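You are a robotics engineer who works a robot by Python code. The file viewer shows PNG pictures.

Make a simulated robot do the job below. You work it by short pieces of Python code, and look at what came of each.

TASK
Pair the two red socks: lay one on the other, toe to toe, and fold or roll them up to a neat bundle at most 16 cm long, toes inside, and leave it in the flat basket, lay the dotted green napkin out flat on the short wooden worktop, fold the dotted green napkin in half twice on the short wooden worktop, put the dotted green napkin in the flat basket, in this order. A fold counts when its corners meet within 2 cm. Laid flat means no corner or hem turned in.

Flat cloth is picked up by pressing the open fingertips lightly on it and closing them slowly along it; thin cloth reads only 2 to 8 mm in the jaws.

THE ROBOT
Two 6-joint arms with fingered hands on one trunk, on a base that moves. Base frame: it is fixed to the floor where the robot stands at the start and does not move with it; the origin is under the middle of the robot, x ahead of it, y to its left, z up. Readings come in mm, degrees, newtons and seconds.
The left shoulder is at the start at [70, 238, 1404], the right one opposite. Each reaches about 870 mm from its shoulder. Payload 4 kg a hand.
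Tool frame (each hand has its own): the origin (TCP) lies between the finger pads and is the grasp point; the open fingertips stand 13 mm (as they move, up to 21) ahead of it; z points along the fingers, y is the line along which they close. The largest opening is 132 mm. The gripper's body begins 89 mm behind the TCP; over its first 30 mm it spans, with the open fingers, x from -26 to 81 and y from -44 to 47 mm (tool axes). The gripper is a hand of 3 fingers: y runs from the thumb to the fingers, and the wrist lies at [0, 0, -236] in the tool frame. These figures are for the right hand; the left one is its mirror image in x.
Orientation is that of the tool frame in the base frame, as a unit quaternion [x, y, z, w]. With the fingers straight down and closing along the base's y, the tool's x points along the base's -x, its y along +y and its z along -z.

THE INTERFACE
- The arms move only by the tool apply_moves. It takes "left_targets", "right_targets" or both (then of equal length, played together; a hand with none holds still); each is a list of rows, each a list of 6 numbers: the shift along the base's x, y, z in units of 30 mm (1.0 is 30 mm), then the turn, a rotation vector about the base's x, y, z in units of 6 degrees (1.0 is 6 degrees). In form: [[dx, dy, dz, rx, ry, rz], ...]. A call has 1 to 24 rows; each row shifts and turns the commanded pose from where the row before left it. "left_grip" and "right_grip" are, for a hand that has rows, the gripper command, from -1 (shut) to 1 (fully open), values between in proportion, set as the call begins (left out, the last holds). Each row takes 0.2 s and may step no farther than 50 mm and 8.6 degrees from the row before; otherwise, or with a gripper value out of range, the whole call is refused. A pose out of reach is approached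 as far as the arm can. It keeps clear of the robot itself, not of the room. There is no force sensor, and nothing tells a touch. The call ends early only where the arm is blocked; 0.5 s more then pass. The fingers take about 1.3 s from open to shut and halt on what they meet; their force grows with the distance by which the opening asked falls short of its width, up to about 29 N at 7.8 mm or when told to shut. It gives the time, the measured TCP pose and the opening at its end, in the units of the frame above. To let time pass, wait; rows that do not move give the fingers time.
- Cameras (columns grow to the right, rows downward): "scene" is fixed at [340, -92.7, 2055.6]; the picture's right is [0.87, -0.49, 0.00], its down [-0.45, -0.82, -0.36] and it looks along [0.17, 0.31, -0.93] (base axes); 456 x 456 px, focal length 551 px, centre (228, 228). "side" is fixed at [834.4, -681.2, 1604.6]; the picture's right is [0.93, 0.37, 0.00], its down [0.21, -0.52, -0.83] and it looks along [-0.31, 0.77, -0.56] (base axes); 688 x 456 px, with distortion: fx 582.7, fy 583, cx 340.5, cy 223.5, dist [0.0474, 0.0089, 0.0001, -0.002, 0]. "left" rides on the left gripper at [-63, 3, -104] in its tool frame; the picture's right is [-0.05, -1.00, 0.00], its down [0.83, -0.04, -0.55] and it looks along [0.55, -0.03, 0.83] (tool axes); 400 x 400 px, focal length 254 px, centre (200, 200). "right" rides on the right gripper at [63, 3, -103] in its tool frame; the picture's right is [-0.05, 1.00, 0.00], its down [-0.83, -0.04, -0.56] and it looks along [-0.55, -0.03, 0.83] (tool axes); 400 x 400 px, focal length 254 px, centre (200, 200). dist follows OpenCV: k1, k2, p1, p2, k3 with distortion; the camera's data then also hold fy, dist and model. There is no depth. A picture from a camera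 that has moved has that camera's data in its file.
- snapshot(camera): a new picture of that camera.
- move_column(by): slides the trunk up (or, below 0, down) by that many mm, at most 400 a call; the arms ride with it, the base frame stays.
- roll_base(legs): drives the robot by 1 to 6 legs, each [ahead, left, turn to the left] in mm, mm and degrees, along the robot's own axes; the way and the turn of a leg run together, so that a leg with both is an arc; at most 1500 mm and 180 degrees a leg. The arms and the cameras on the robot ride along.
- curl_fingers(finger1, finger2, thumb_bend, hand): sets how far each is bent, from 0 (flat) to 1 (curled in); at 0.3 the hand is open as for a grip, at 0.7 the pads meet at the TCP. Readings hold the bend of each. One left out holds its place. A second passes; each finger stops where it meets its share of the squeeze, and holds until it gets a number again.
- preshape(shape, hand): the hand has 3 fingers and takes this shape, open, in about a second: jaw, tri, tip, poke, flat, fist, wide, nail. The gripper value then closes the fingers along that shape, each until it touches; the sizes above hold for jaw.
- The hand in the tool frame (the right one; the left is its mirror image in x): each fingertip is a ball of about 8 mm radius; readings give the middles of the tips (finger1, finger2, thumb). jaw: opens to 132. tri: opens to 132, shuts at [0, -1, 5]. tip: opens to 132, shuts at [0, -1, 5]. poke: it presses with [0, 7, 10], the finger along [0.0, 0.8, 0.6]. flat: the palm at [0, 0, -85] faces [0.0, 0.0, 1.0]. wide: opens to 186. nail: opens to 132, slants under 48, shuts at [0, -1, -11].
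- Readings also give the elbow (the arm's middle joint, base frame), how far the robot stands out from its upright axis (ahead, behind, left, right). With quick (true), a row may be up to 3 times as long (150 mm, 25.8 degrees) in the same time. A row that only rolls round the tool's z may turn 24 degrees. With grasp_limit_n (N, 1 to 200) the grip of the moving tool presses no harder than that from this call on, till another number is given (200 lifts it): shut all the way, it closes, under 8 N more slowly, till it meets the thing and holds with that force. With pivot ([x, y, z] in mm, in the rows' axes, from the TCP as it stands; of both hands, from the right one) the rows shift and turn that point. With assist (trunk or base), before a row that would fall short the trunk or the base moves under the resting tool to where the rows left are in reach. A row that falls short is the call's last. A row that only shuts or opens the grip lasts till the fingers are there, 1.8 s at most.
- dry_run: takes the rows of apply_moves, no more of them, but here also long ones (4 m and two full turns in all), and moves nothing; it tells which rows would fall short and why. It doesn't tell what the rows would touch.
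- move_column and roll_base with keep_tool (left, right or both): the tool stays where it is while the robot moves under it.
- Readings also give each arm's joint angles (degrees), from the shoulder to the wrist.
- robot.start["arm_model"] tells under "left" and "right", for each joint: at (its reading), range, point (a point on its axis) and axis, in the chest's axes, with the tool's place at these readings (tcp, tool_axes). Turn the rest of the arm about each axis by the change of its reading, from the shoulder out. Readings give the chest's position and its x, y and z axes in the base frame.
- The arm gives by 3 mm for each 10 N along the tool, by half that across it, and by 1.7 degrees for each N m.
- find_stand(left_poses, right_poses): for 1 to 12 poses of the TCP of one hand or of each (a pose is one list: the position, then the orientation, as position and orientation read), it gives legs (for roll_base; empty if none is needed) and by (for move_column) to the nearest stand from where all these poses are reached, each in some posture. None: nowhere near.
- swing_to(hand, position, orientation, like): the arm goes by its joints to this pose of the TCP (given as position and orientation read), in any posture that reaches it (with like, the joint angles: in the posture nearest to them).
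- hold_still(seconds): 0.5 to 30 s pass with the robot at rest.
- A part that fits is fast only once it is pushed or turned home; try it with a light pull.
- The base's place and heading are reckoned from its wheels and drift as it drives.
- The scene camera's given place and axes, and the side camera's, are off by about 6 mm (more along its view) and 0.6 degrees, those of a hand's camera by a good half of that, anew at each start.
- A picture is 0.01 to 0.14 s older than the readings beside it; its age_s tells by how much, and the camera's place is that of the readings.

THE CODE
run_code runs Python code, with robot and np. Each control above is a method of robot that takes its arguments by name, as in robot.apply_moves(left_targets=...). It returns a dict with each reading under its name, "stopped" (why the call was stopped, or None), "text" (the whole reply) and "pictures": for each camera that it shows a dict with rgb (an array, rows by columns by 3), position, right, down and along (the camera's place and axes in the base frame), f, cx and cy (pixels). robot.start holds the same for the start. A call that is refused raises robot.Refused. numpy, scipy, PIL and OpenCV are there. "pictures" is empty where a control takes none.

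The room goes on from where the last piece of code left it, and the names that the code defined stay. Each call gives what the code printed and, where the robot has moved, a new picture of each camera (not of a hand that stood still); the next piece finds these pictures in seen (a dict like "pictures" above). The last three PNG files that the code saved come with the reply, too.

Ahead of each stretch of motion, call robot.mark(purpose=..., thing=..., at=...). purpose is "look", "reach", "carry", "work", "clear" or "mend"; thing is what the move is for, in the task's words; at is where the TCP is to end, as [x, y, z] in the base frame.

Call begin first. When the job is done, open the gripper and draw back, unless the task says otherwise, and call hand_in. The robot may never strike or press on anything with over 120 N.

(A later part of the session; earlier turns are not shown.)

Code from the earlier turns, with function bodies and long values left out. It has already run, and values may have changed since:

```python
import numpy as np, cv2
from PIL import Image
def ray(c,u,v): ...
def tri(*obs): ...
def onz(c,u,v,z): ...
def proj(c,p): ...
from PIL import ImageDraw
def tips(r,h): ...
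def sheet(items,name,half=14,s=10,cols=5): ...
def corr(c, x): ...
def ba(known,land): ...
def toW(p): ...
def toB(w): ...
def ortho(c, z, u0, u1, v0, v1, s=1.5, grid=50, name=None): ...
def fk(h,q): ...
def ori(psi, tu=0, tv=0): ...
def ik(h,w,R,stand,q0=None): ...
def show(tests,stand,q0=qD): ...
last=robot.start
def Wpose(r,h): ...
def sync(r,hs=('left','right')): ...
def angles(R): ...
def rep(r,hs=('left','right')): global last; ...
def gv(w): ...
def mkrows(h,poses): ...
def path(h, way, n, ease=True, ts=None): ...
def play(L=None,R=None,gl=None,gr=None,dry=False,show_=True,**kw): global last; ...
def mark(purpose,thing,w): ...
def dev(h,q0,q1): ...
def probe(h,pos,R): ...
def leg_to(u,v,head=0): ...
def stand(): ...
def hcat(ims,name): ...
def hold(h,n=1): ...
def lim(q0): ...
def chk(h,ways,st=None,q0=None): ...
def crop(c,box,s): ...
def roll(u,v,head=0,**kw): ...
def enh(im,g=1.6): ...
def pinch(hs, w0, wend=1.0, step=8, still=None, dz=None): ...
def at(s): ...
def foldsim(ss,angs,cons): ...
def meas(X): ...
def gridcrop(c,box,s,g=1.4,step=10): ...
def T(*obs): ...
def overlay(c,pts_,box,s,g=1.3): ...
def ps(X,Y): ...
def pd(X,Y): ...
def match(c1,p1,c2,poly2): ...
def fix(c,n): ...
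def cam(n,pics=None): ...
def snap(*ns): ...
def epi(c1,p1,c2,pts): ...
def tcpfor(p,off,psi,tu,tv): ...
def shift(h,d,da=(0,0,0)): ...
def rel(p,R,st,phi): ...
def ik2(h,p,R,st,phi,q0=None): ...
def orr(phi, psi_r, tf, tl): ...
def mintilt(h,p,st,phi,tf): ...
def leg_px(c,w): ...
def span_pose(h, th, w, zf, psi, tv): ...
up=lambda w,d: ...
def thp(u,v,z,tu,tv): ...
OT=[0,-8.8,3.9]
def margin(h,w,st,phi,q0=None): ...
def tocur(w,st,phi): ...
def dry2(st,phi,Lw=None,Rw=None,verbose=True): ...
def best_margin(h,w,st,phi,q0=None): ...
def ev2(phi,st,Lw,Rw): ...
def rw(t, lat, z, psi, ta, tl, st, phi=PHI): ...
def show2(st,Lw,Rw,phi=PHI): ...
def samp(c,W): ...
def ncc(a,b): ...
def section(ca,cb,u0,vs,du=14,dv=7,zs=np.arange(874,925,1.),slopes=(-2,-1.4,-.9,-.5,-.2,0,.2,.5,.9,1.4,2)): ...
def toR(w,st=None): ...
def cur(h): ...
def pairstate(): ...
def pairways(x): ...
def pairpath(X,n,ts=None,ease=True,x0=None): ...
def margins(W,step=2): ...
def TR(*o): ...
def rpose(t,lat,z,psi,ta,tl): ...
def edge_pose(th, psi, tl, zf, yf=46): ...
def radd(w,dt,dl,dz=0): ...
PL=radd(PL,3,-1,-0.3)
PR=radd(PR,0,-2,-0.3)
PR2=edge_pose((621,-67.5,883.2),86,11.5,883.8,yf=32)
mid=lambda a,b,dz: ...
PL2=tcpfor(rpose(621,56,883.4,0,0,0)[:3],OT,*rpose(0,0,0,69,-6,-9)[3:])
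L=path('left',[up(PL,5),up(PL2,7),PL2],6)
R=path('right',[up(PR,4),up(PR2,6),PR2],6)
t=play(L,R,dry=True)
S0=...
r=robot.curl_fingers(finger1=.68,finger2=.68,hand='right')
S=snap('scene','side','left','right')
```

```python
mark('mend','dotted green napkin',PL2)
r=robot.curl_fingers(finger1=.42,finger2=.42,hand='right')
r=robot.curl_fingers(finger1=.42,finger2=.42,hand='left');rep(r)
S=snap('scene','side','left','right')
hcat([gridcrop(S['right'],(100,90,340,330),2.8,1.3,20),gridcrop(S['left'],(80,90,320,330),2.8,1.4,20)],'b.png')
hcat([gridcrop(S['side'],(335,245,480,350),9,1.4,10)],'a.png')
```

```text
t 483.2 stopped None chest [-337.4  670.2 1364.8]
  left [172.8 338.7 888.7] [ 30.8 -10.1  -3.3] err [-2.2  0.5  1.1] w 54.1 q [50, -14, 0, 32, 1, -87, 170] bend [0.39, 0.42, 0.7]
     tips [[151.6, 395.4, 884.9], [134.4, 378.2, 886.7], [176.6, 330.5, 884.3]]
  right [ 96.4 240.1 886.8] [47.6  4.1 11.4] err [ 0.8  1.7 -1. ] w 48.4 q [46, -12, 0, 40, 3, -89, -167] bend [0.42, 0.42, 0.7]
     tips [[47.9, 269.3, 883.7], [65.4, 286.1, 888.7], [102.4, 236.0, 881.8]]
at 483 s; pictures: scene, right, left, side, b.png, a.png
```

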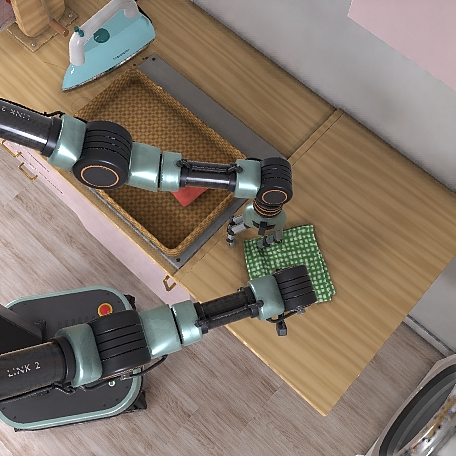

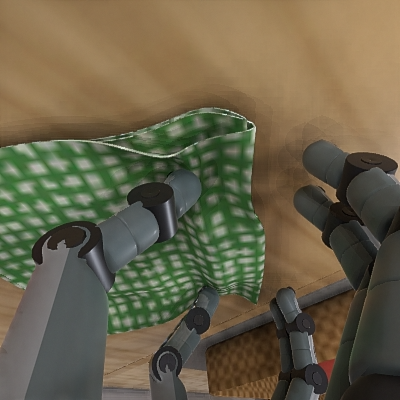

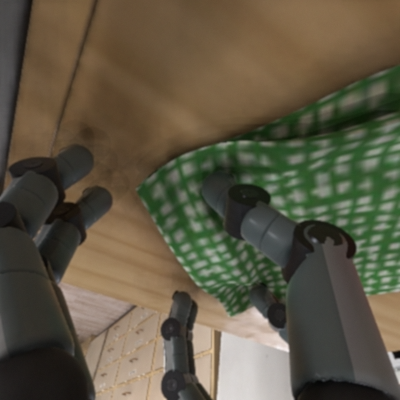

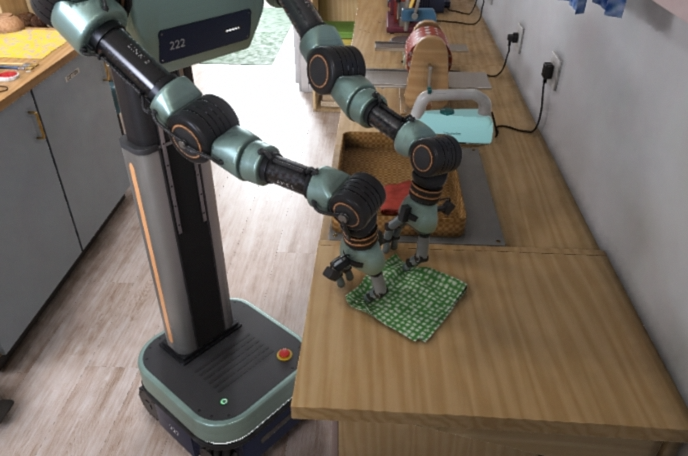

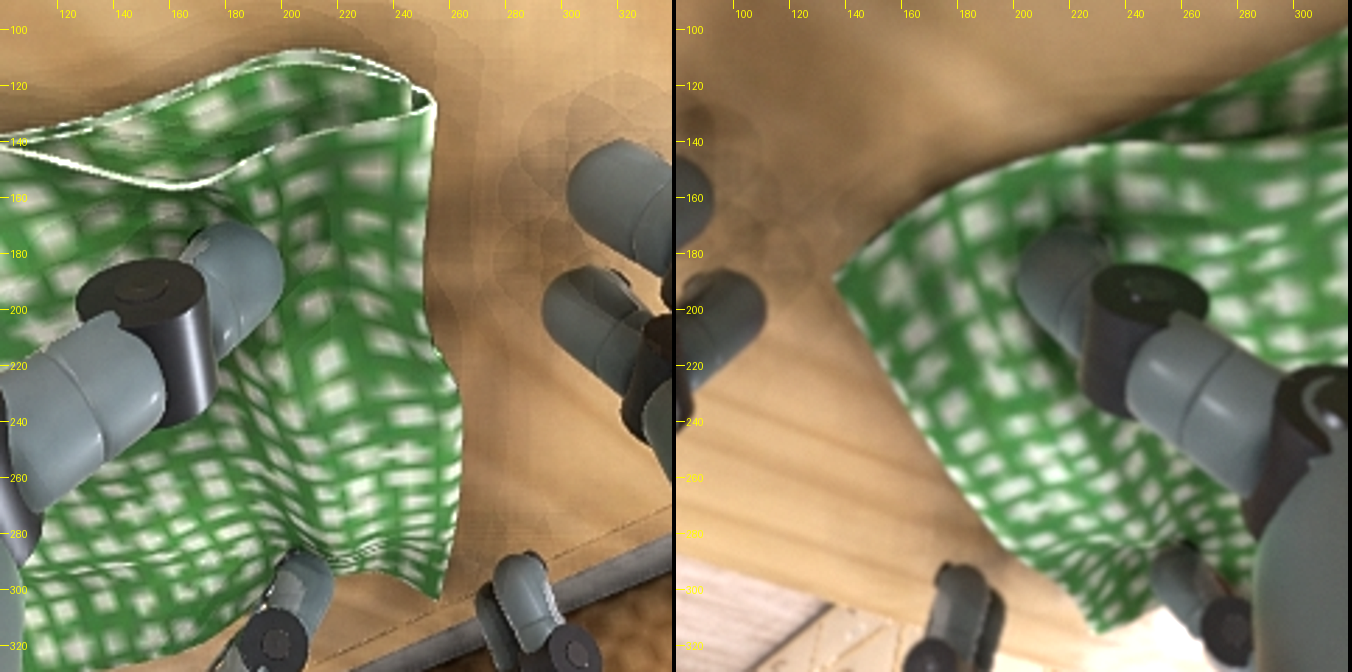

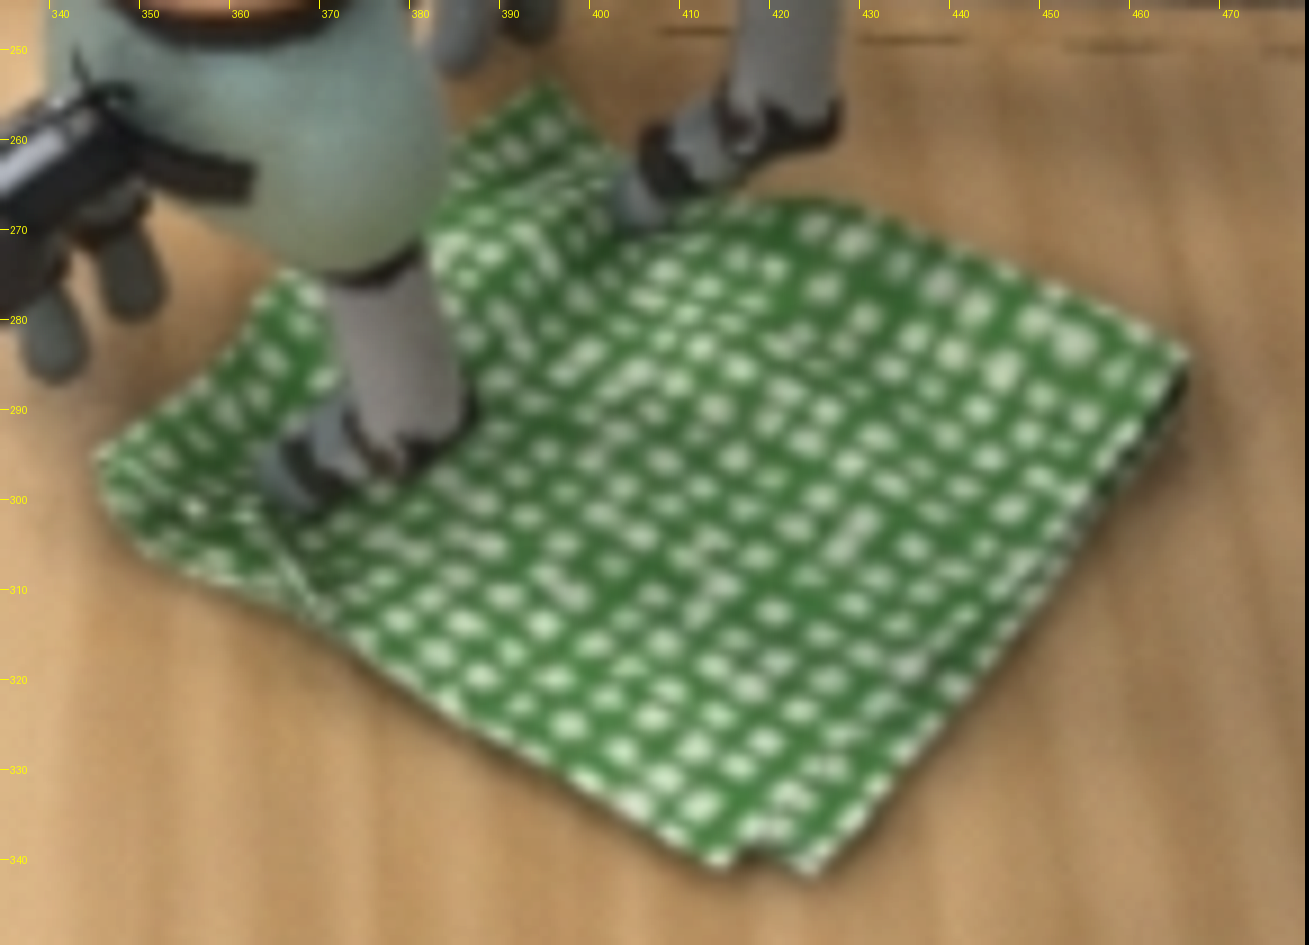

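```python
HL=tcpfor(rpose(611,58,904,0,0,0)[:3],OT,*rpose(0,0,0,69,-6,-10)[3:]);HR=tcpfor(rpose(611,-68,903,0,0,0)[:3],OT,*rpose(0,0,0,86,-3,11.5)[3:])
L=path('left',[up(PL2,12),HL],4);R=path('right',[up(PR2,12),HR],4)
t=play(L,R,dry=True)
if 'every row' in t['text']:
    mark('mend','dotted green napkin',HL)
    r=play(L,R)
    for h in('left','right'): print(h,[toR((*p,0,0,0))[:3].round(1).tolist() for p in toW(tips(last,h))])
    SB=S;S=snap('scene','side','left','right')
    hcat([gridcrop(S['right'],(100,70,340,330),2.8,1.3,20),gridcrop(S['left'],(80,70,320,330),2.8,1.4,20)],'b.png')
    hcat([gridcrop(S['side'],(335,245,480,350),9,1.4,10)],'a.png')
```

```text
every row is in reach
left fingertips at the last pose, as now bent (base frame): [[564.0, 274.0, 905.0], [552.0, 253.0, 908.0], [607.0, 220.0, 905.0]]
right fingertips at the last pose, as now bent (base frame): [[502.0, 119.0, 903.0], [512.0, 140.0, 908.0], [564.0, 104.0, 903.0]]
t 484.7 stopped None chest [-337.7  667.9 1364.1]
  left [165.  348.1 908.6] [ 30.8 -10.7  -4.2] err [-3.5  2.1  0.5] w 49.6 q [44, -14, 0, 46, 1, -95, 169] bend [0.42, 0.42, 0.7]
     tips [[146.8, 399.9, 902.6], [126.5, 387.5, 906.3], [168.7, 339.8, 904.3]]
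  right [ 87.9 246.1 905.2] [47.8  4.5 10.7] err [ 0.6  1.8 -2.2] w 49.2 q [41, -13, 0, 52, 2, -95, -167] bend [0.42, 0.42, 0.7]
     tips [[40.6, 273.7, 901.6], [56.8, 292.1, 906.2], [95.2, 241.3, 900.2]]
left [[552.9, 90.8, 902.6], [544.6, 68.5, 906.3], [607.3, 57.1, 904.3]]
right [[547.5, -74.0, 901.6], [548.9, -49.6, 906.2], [610.4, -65.7, 900.2]]
at 485 s; pictures: scene, right, left, side, b.png, a.png
```

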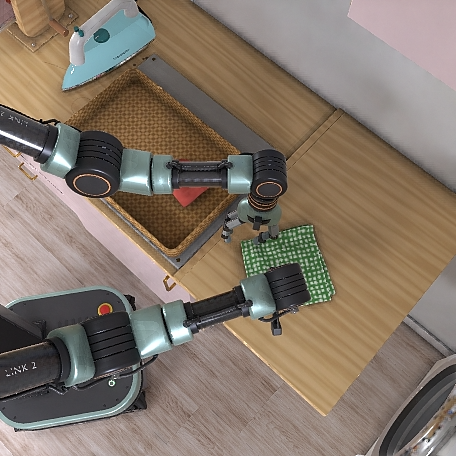

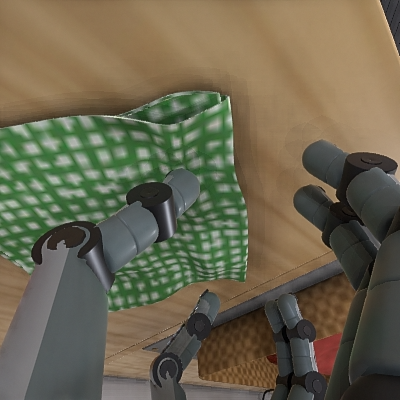

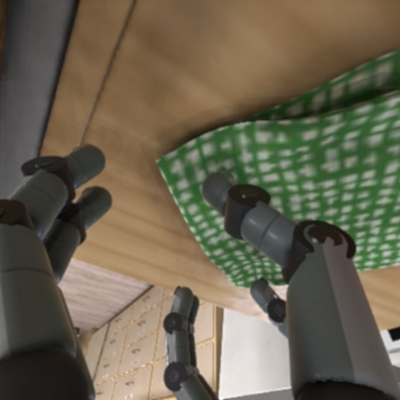

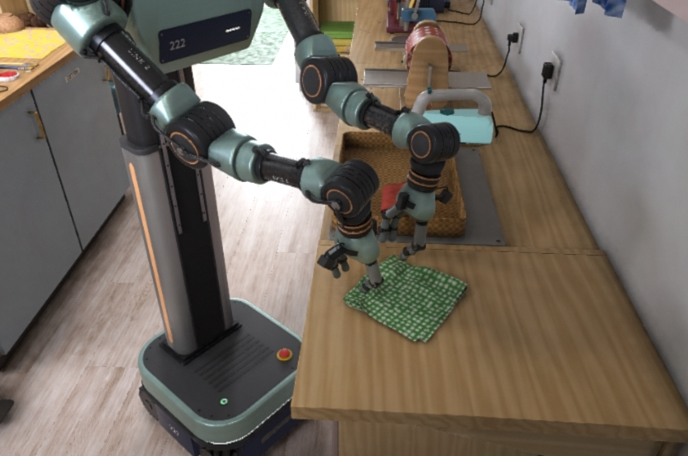

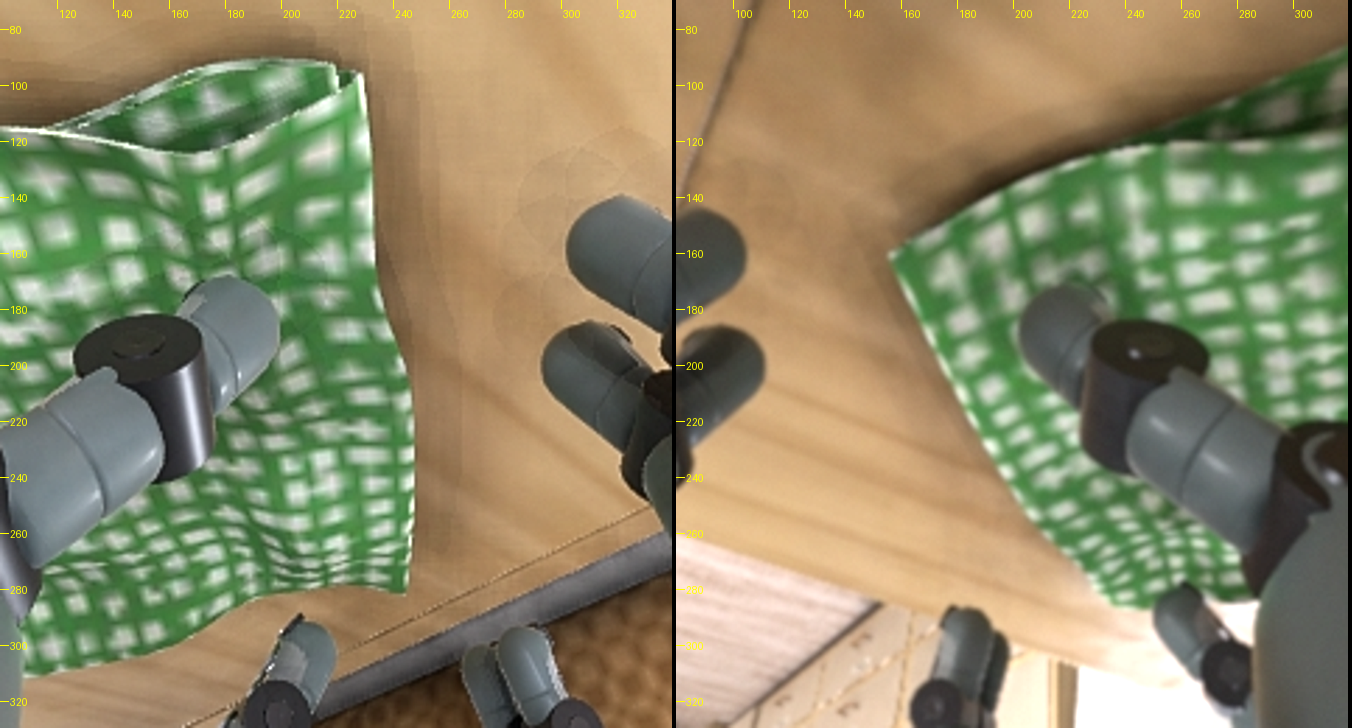

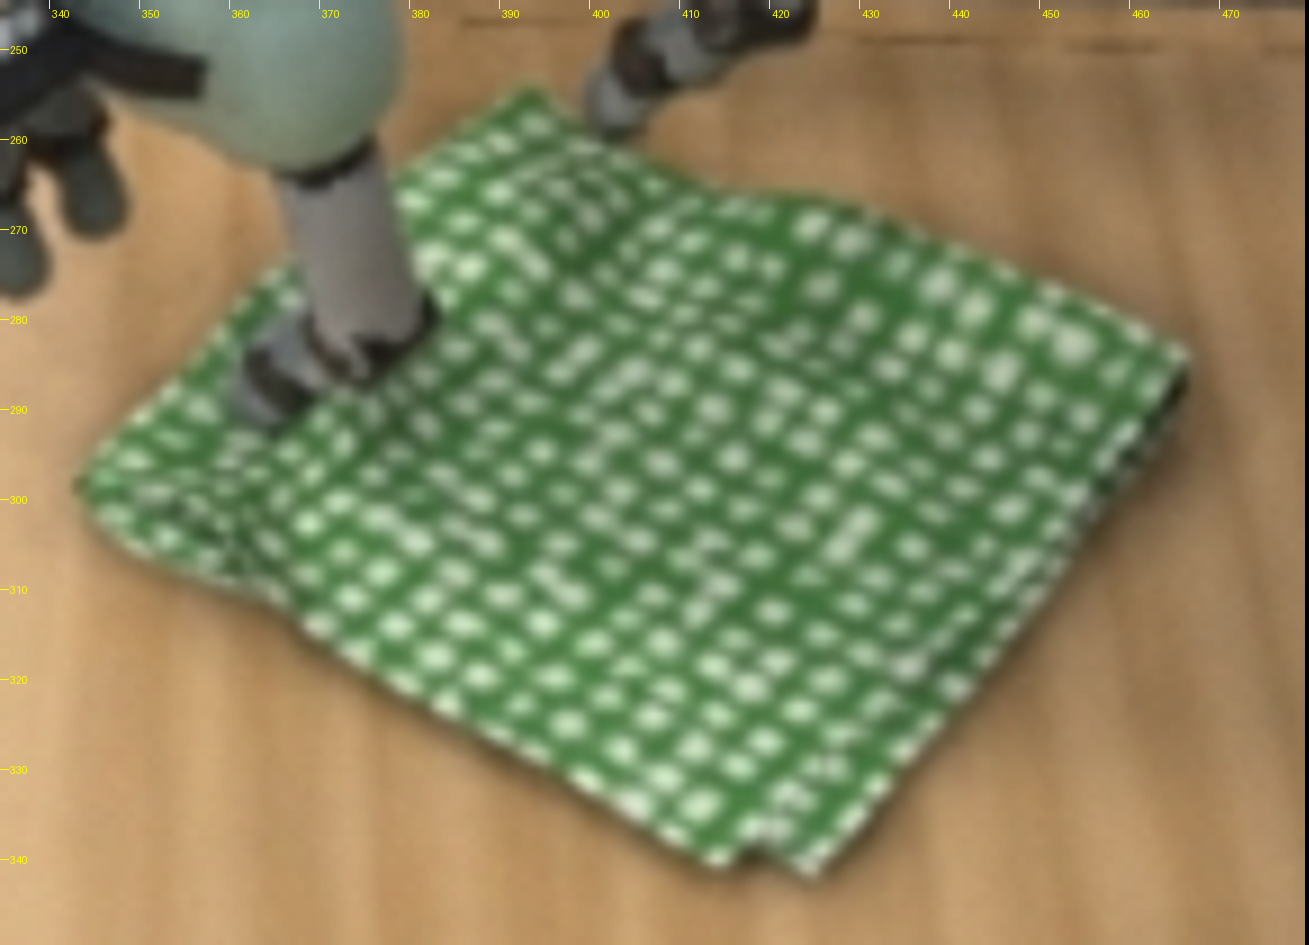

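```python
print('fold, hem end',TR((S['right'],229,96),(S['side'],342.5,298.5)),TR((S['right'],229,96),(SB['right'],255,127)))
print('fold, tube end',TR((S['left'],156,160.5),(S['right'],244,281.5)),TR((S['left'],156,160.5),(S['side'],393,254)))
for px in[(165,180),(175,200),(185,218),(200,242)]: print(px,[toR((*toW(onz(S['left'],*px,z)),0,0,0))[:3].round(1).tolist() for z in(888,894)])
for px in[(233,150),(236,175),(245,200),(247,230),(246,260)]: print(px,[toR((*toW(onz(S['right'],*px,z)),0,0,0))[:3].round(1).tolist() for z in(884,890)])
print('corners',toR((*toW(onz(S['side'],414,341.5,879)),0,0,0))[:2].round(1),toR((*toW(onz(S['side'],425,342,877)),0,0,0))[:2].round(1),toR((*toW(onz(S['side'],467,283.5,888)),0,0,0))[:2].round(1))
def orthoR(c,z,t0,t1,l0,l1,s=3,grid=20):
    st,ph=stand();a=np.array([np.cos(np.radians(ph)),np.sin(np.radians(ph))]);l=np.array([-a[1],a[0]])
    Wd=int((l1-l0)*s);H=int((t1-t0)*s)
    ll,tt=np.meshgrid(l1-(np.arange(Wd)+.5)/s,t1-(np.arange(H)+.5)/s)
    uv=st[:2]+tt[...,None]*a+ll[...,None]*l
    p=toB(np.concatenate([uv,np.full(tt.shape+(1,),float(z))],-1)).reshape(-1,3)
    px=proj(c,p).reshape(H,Wd,2).astype(np.float32)
    im=enh(Image.fromarray(cv2.remap(c['rgb'],px[...,0],px[...,1],cv2.INTER_CUBIC)),1.3);d=ImageDraw.Draw(im,'RGBA')
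    for t in range(int(np.ceil(t0/grid))*grid,int(t1)+1,grid):
        y=(t1-t)*s;d.line((0,y,Wd,y),fill=(0,255,255,70));d.text((2,y-11),str(t),fill=(255,255,0))
    for v in range(int(np.ceil(l0/grid))*grid,int(l1)+1,grid):
        x=(l1-v)*s;d.line((x,0,x,H),fill=(0,255,255,70));d.text((x+2,2),str(v),fill=(255,255,0))
    return im
hcat([orthoR(S['left'],890,555,680,-10,110,5.5),orthoR(S['right'],885,555,680,-110,10,5.5)],'a.png')
```

```text
fold, hem end (array([582.9, -95.6, 881.8]), array([ 55.1, 234.9, 881.8]), [0.3, 0.3]) (array([ 587.5, -101.1,  897.9]), array([ 55.3, 227.7, 897.9]), [3.0, 3.0])
fold, tube end (array([576.9,  73.3, 890.7]), array([154.8, 371.3, 890.7]), [0.4, 0.4]) (array([574.2,  70.4, 886.9]), array([150.9, 370.7, 886.9]), [1.2, 1.2])
(165, 180) [[575.2, 57.4, 888.0], [578.1, 61.9, 894.0]]
(175, 200) [[574.5, 40.3, 888.0], [577.5, 45.7, 894.0]]
(185, 218) [[574.5, 22.4, 888.0], [577.4, 28.8, 894.0]]
(200, 242) [[575.7, -6.5, 888.0], [578.6, 1.4, 894.0]]
(233, 150) [[582.0, -67.1, 884.0], [583.0, -71.4, 890.0]]
(236, 175) [[580.6, -49.2, 884.0], [581.7, -54.4, 890.0]]
(245, 200) [[575.1, -26.8, 884.0], [576.5, -33.2, 890.0]]
(247, 230) [[573.3, 5.7, 884.0], [574.7, -2.4, 890.0]]
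(246, 260) [[573.5, 48.1, 884.0], [575.0, 37.8, 890.0]]
corners [745.6 -93. ] [759.2 -79.7] [735.7  90.1]
at 485 s; pictures: a.png
```

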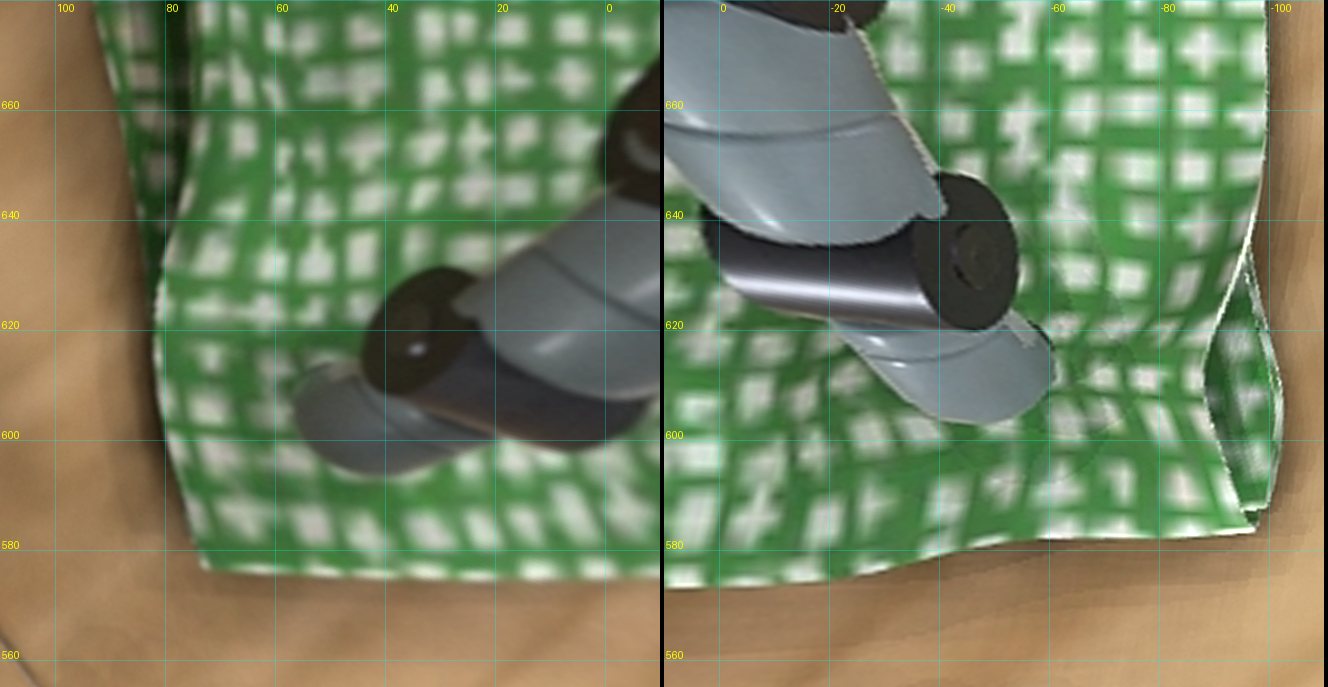

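```python
PL=tcpfor(rpose(613.5,51,882.8,0,0,0)[:3],OT,*rpose(0,0,0,69,-6,-9)[3:])
HR=rpose(615,-72,950,86,2,13)
L=path('left',[up(PL,10),PL],5);R=path('right',[HR],5)
t=play(L,R,dry=True)
if 'every row' in t['text']:
    mark('reach','dotted green napkin',PL)
    r=play(L,R,gr=60)
    for h in('left','right'): print(h,[toR((*p,0,0,0))[:3].round(1).tolist() for p in toW(tips(last,h))])
    S=snap('scene','side','left','right')
    hcat([gridcrop(S['right'],(100,70,340,330),2.8,1.3,20),gridcrop(S['left'],(80,70,320,330),2.8,1.4,20)],'b.png')
```

```text
every row is in reach
left fingertips at the last pose, as now bent (base frame): [[567.0, 263.0, 882.0], [552.0, 245.0, 887.0], [607.0, 212.0, 884.0]]
right fingertips at the last pose, as now bent (base frame): [[514.0, 111.0, 941.0], [523.0, 133.0, 946.0], [575.0, 96.0, 946.0]]
t 486.0 stopped None chest [-338.2  667.9 1364.2]
  left [163.3 338.9 888.2] [ 30.9 -10.3  -3.6] err [-2.7 -0.   1.2] w 49.2 q [47, -15, 0, 38, 0, -89, 170] bend [0.42, 0.42, 0.7]
     tips [[145.2, 390.7, 882.7], [124.8, 378.3, 886.1], [167.1, 330.6, 883.9]]
  right [ 95.5 233.3 951.2] [47.7  9.5  8.8] err [ 0.6 -0.3  1.2] w 59.8 q [39, -13, 0, 63, 2, -99, -168] bend [0.52, 0.52, 0.52]
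     tips [[60.8, 251.1, 943.0], [77.0, 268.2, 948.0], [124.7, 208.2, 948.2]]
left [[557.3, 82.6, 882.7], [549.0, 60.2, 886.1], [611.7, 48.9, 883.9]]
right [[577.3, -79.3, 943.0], [579.5, -55.8, 948.0], [654.1, -73.5, 948.2]]
at 486 s; pictures: scene, right, left, side, b.png
```

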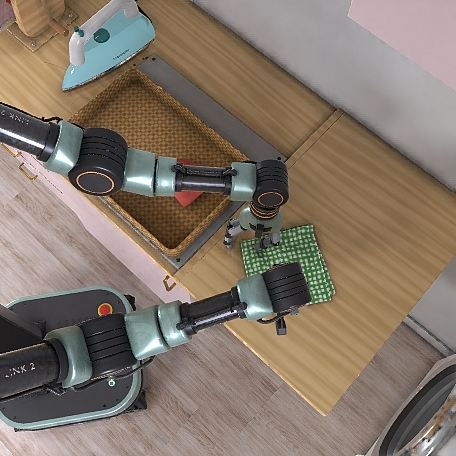

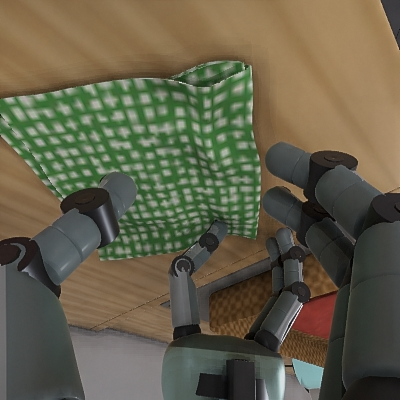

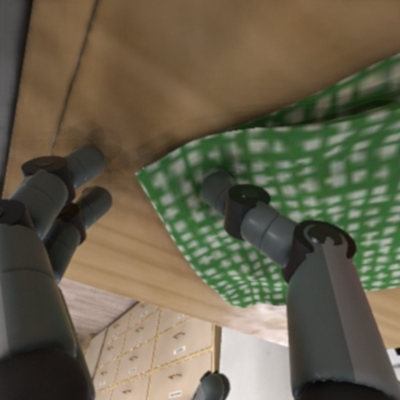

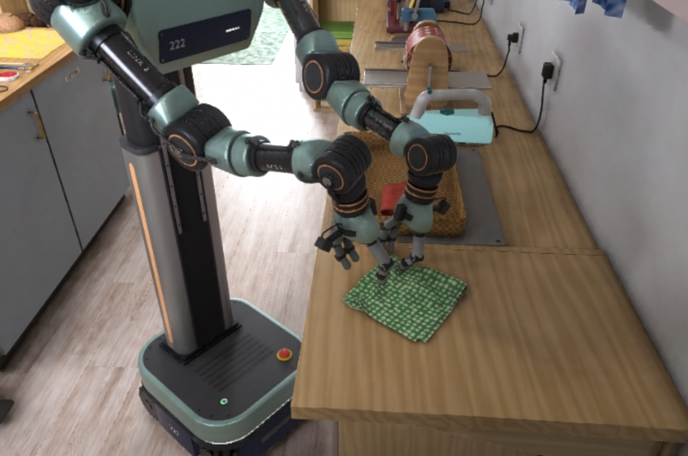

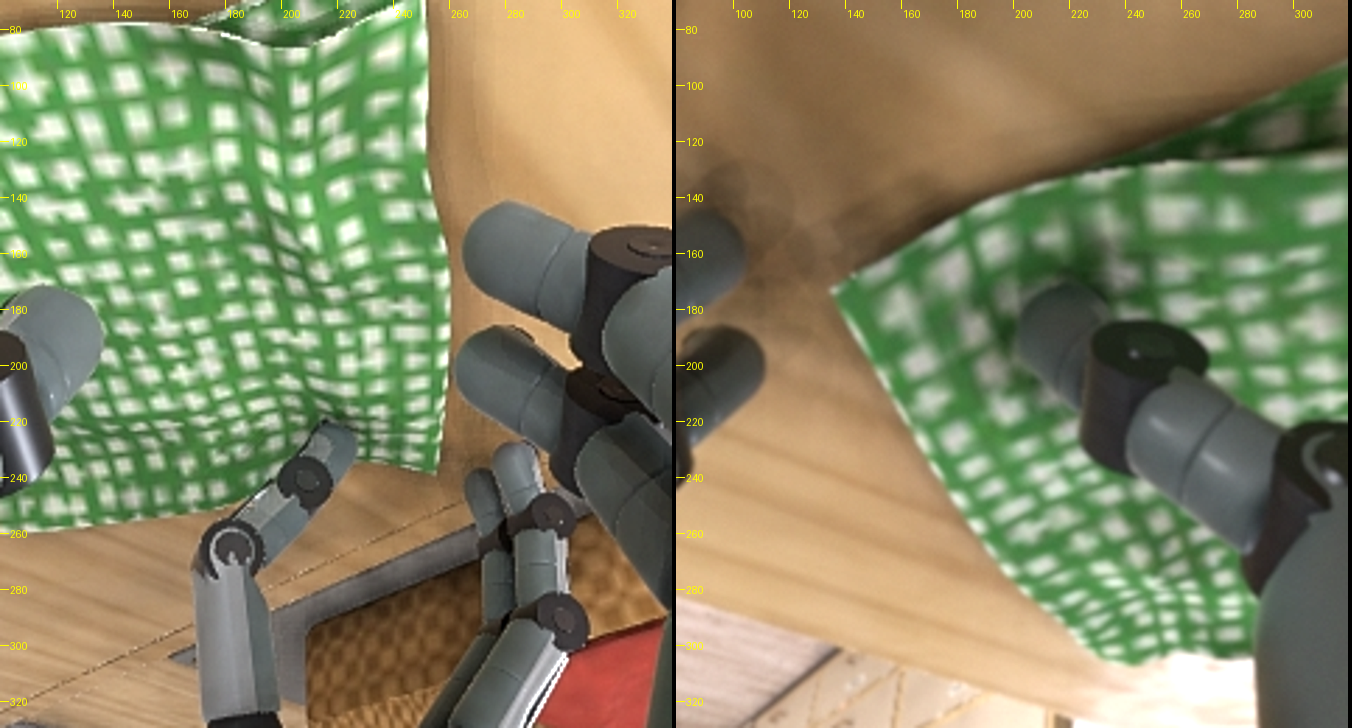

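```python
print('fold, tube end',TR((S['left'],135,173.5),(S['right'],255,238.5)))
mark('work','dotted green napkin',PL)
r=robot.curl_fingers(finger1=.62,finger2=.62,hand='left');rep(r,['left'])
S=snap('scene','side','left','right')
hcat([gridcrop(S['right'],(160,130,320,290),4.2,1.3,20),gridcrop(S['left'],(110,110,290,320),3.4,1.4,20)],'b.png')
```

```text
fold, tube end (array([575.5,  72.7, 889.8]), array([153.3, 371.7, 889.8]), [1.8, 1.8])
t 487.0 stopped None chest [-338.1  668.1 1364.2]
  left [163.2 339.2 888.1] [ 30.9 -10.3  -3.6] err [-2.8  0.3  1.1] w 17.7 q [47, -15, 0, 38, 0, -90, 170] bend [0.62, 0.62, 0.7]
     tips [[160.9, 363.2, 881.4], [141.8, 351.6, 886.9], [167.0, 331.0, 883.8]]
at 487 s; pictures: scene, left, side, b.png
```

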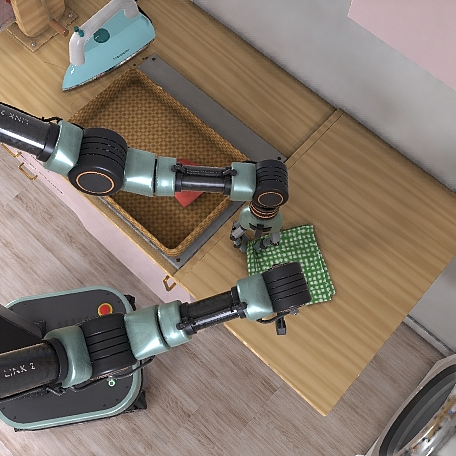

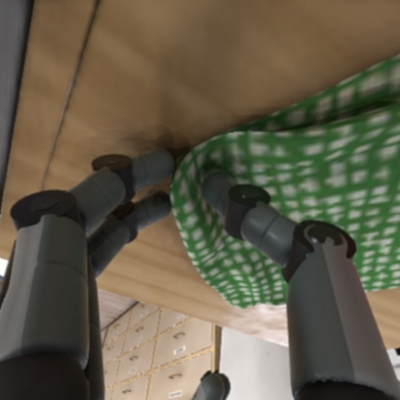

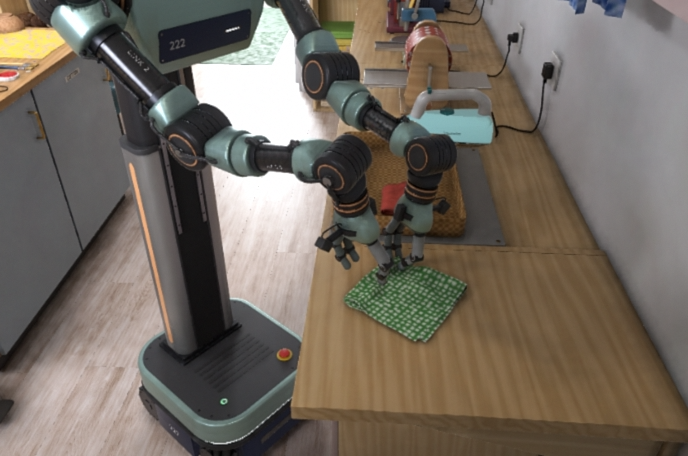

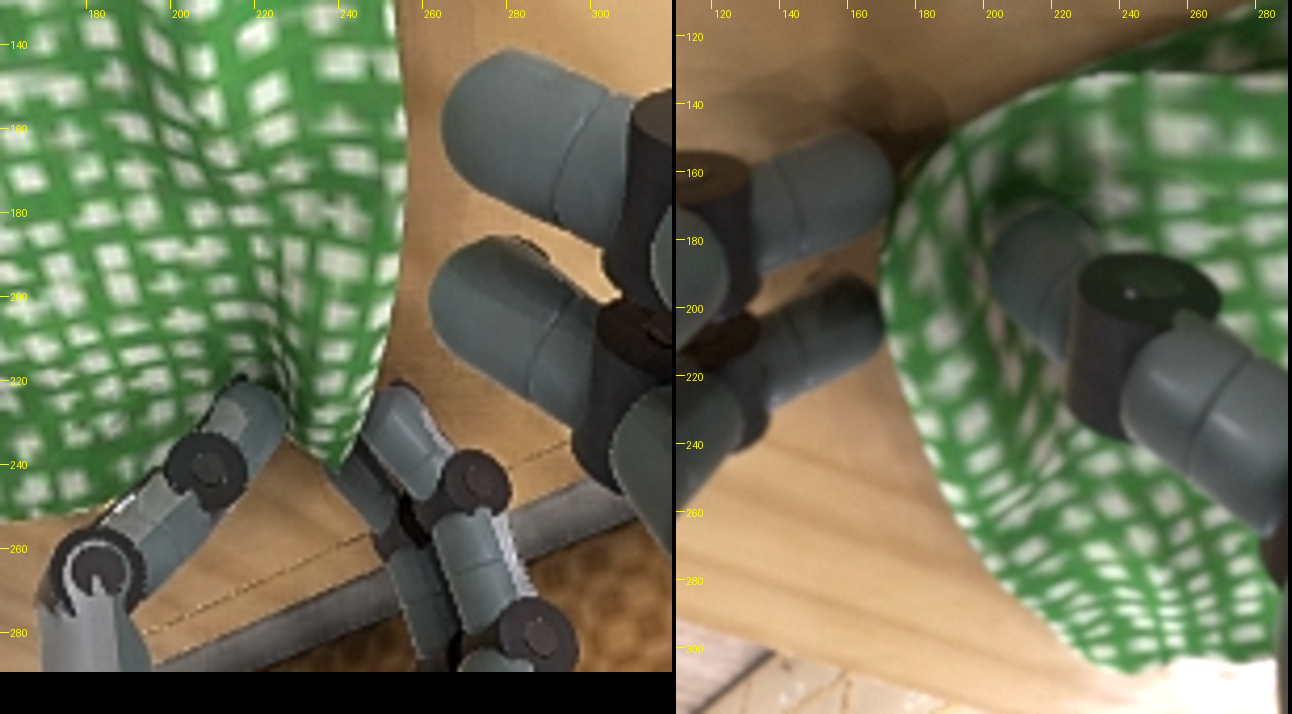

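```python
r=robot.curl_fingers(finger1=.68,finger2=.68,hand='left');rep(r,['left'])
S1=snap('left','right')
r=play(hold('left',1),gl=0,grasp_limit_n=12)
S=snap('scene','side','left','right')
hcat([gridcrop(S1['right'],(180,170,290,270),6,1.3,20),gridcrop(S1['left'],(130,120,280,300),4,1.4,20)],'a.png')
hcat([gridcrop(S['right'],(180,170,290,270),6,1.3,20),gridcrop(S['left'],(130,120,280,300),4,1.4,20)],'b.png')
```

```text
t 488.3 stopped None chest [-338.   668.1 1364.1]
  left [163.2 339.3 888.1] [ 30.9 -10.3  -3.5] err [-2.8  0.4  1.1] w 8.3 q [47, -15, 0, 38, 0, -89, 170] bend [0.69, 0.68, 0.7]
     tips [[167.1, 354.8, 882.3], [146.7, 343.2, 886.1], [167.0, 331.1, 883.7]]
t 489.0 stopped None chest [-338.5  669.6 1365.1]
  left [163.5 339.9 890. ] [ 30.9 -10.3  -3.6] err [-2.5  1.   3. ] w 0.2 q [47, -15, 0, 38, 0, -90, 170] bend [0.7, 0.69, 0.7]
     tips [[169.1, 352.6, 881.7], [147.9, 340.6, 885.1], [165.0, 334.8, 884.0]]
at 489 s; pictures: scene, left, side, a.png, b.png
```

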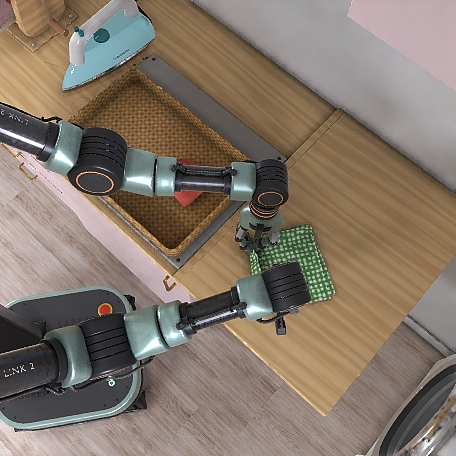

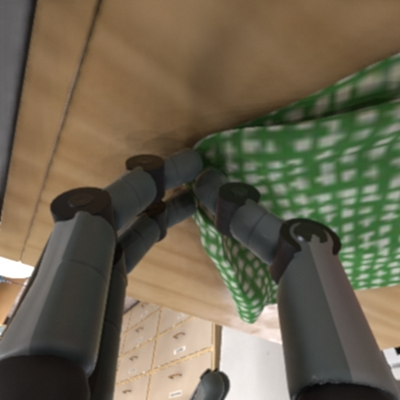

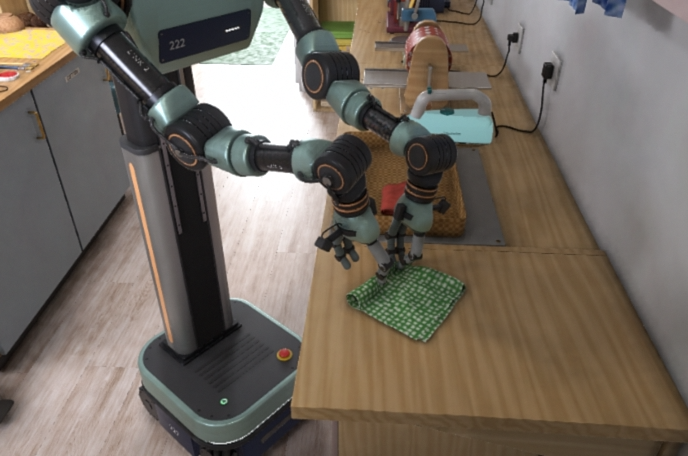

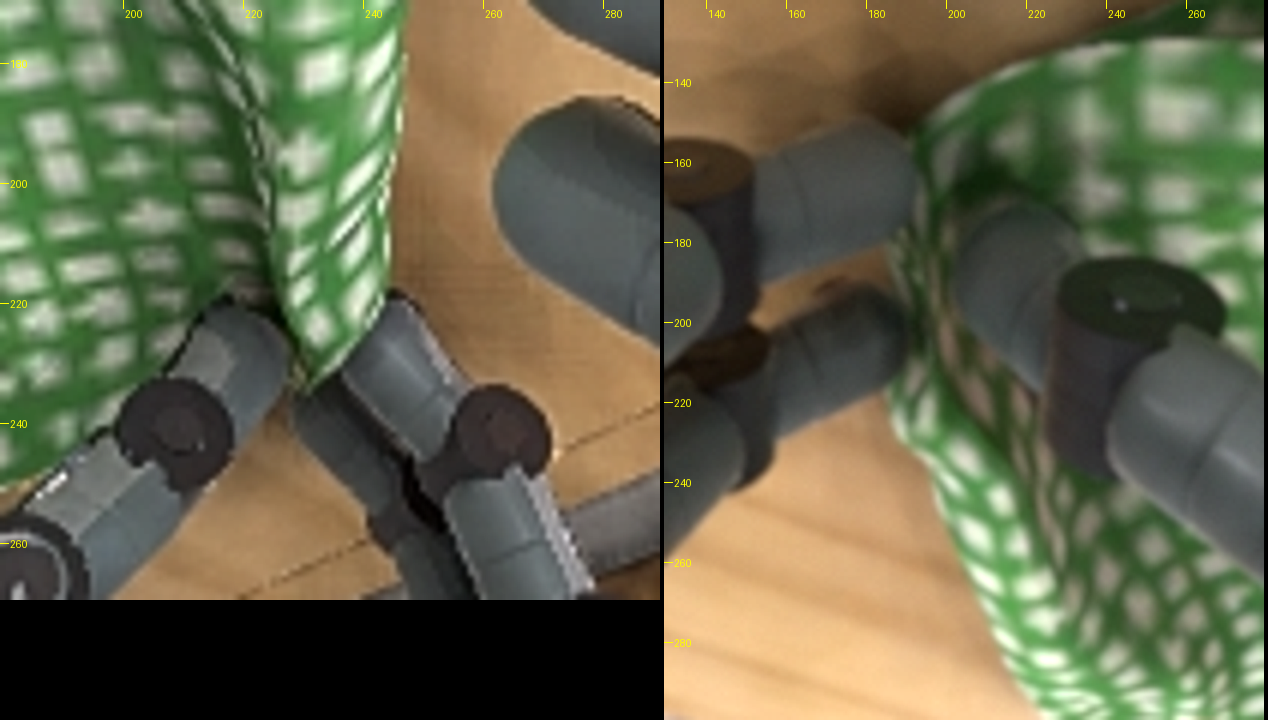

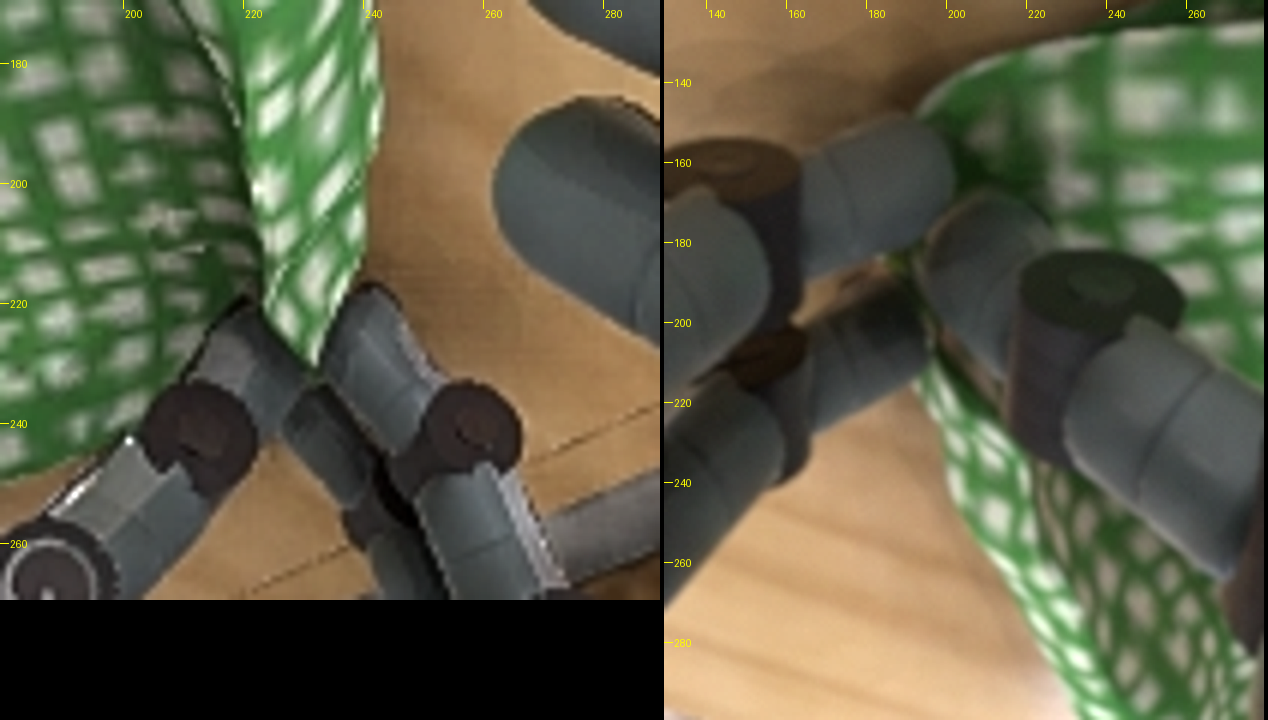

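```python
hcat([gridcrop(S['right'],(120,40,320,290),3.6,1.3,20),gridcrop(S['left'],(150,110,330,340),3.6,1.4,20)],'b.png')
hcat([gridcrop(S['side'],(335,245,480,350),9,1.4,10)],'a.png')
```

```text
at 489 s; pictures: b.png, a.png
```

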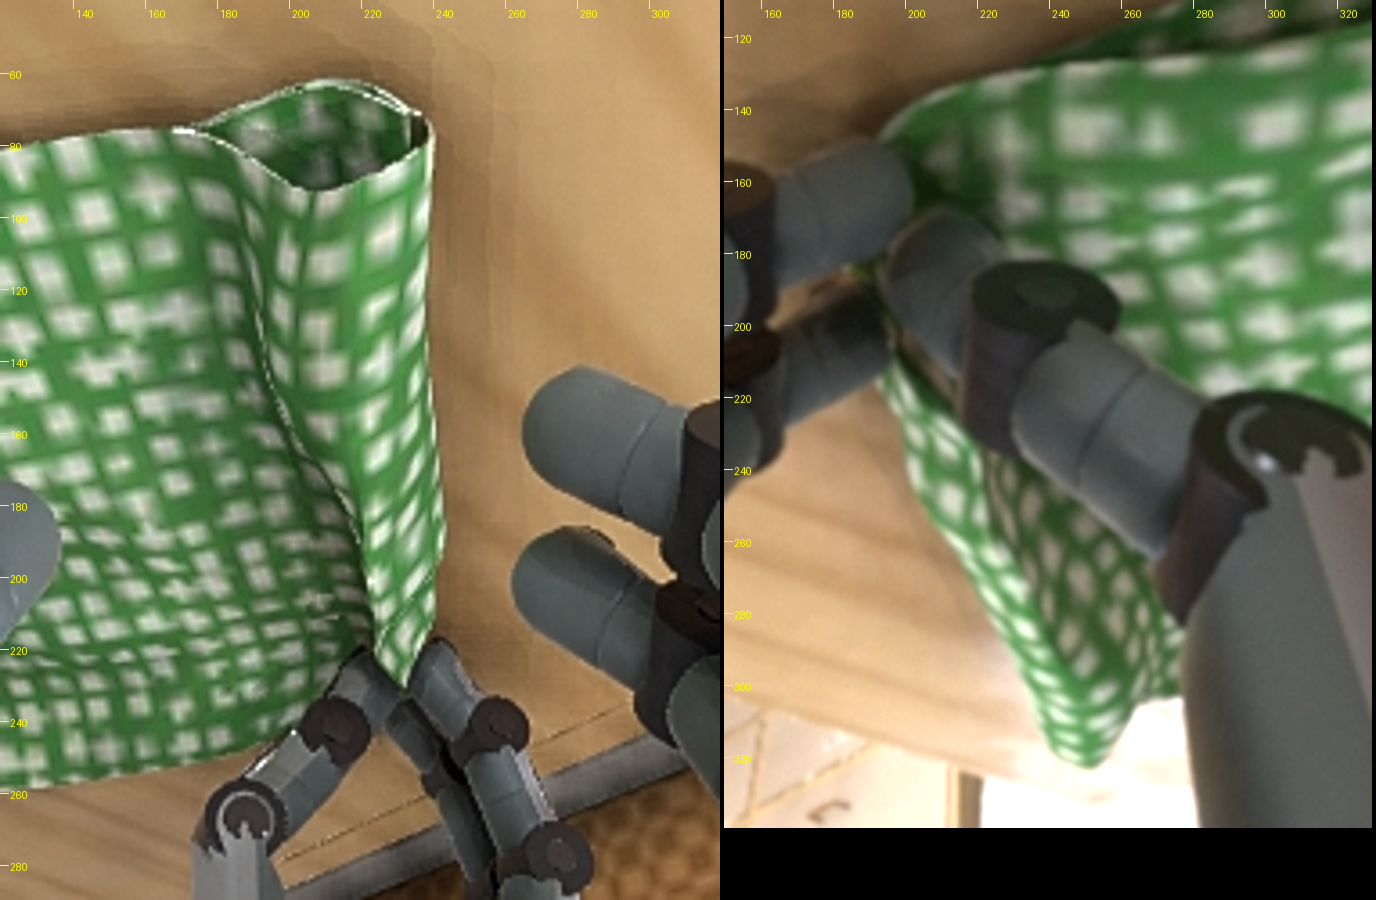

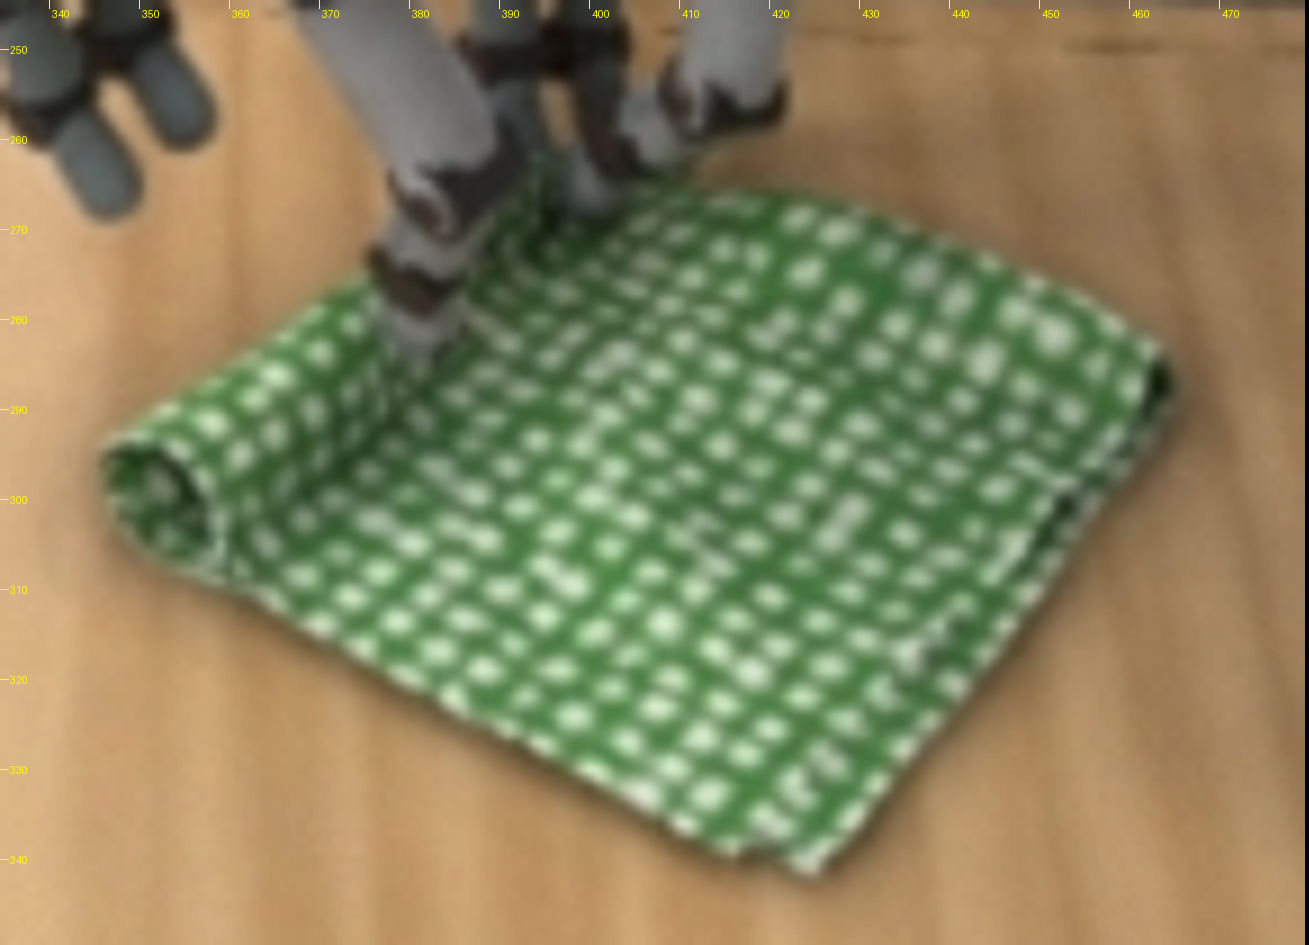

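```python
P1=radd(PL,12,0,42)
L=path('left',[P1],7)
t=play(L,None,dry=True)
if 'every row' in t['text']:
    mark('carry','dotted green napkin',P1)
    r=play(L)
    S=snap('scene','side','left','right')
    hcat([gridcrop(S['right'],(100,40,320,330),3.1,1.3,20),gridcrop(S['left'],(110,90,330,360),3.1,1.4,20)],'b.png')
    hcat([gridcrop(S['side'],(335,225,480,350),8,1.4,10)],'a.png')
```

```text
every row is in reach
left fingertips at the last pose, as now bent (base frame): [[613.0, 227.0, 922.0], [597.0, 210.0, 926.0], [615.0, 210.0, 924.0]]
t 490.8 stopped None chest [-337.8  668.7 1364.9]
  left [173.6 332.2 929. ] [ 30.9 -10.5  -3.5] err [-1.9  0.7  0. ] w 0.2 q [50, -15, 0, 40, 1, -95, 171] bend [0.73, 0.7, 0.7]
     tips [[182.7, 338.9, 923.7], [158.7, 331.8, 924.4], [175.0, 327.3, 924.5]]
at 491 s; pictures: scene, left, side, b.png, a.png
```

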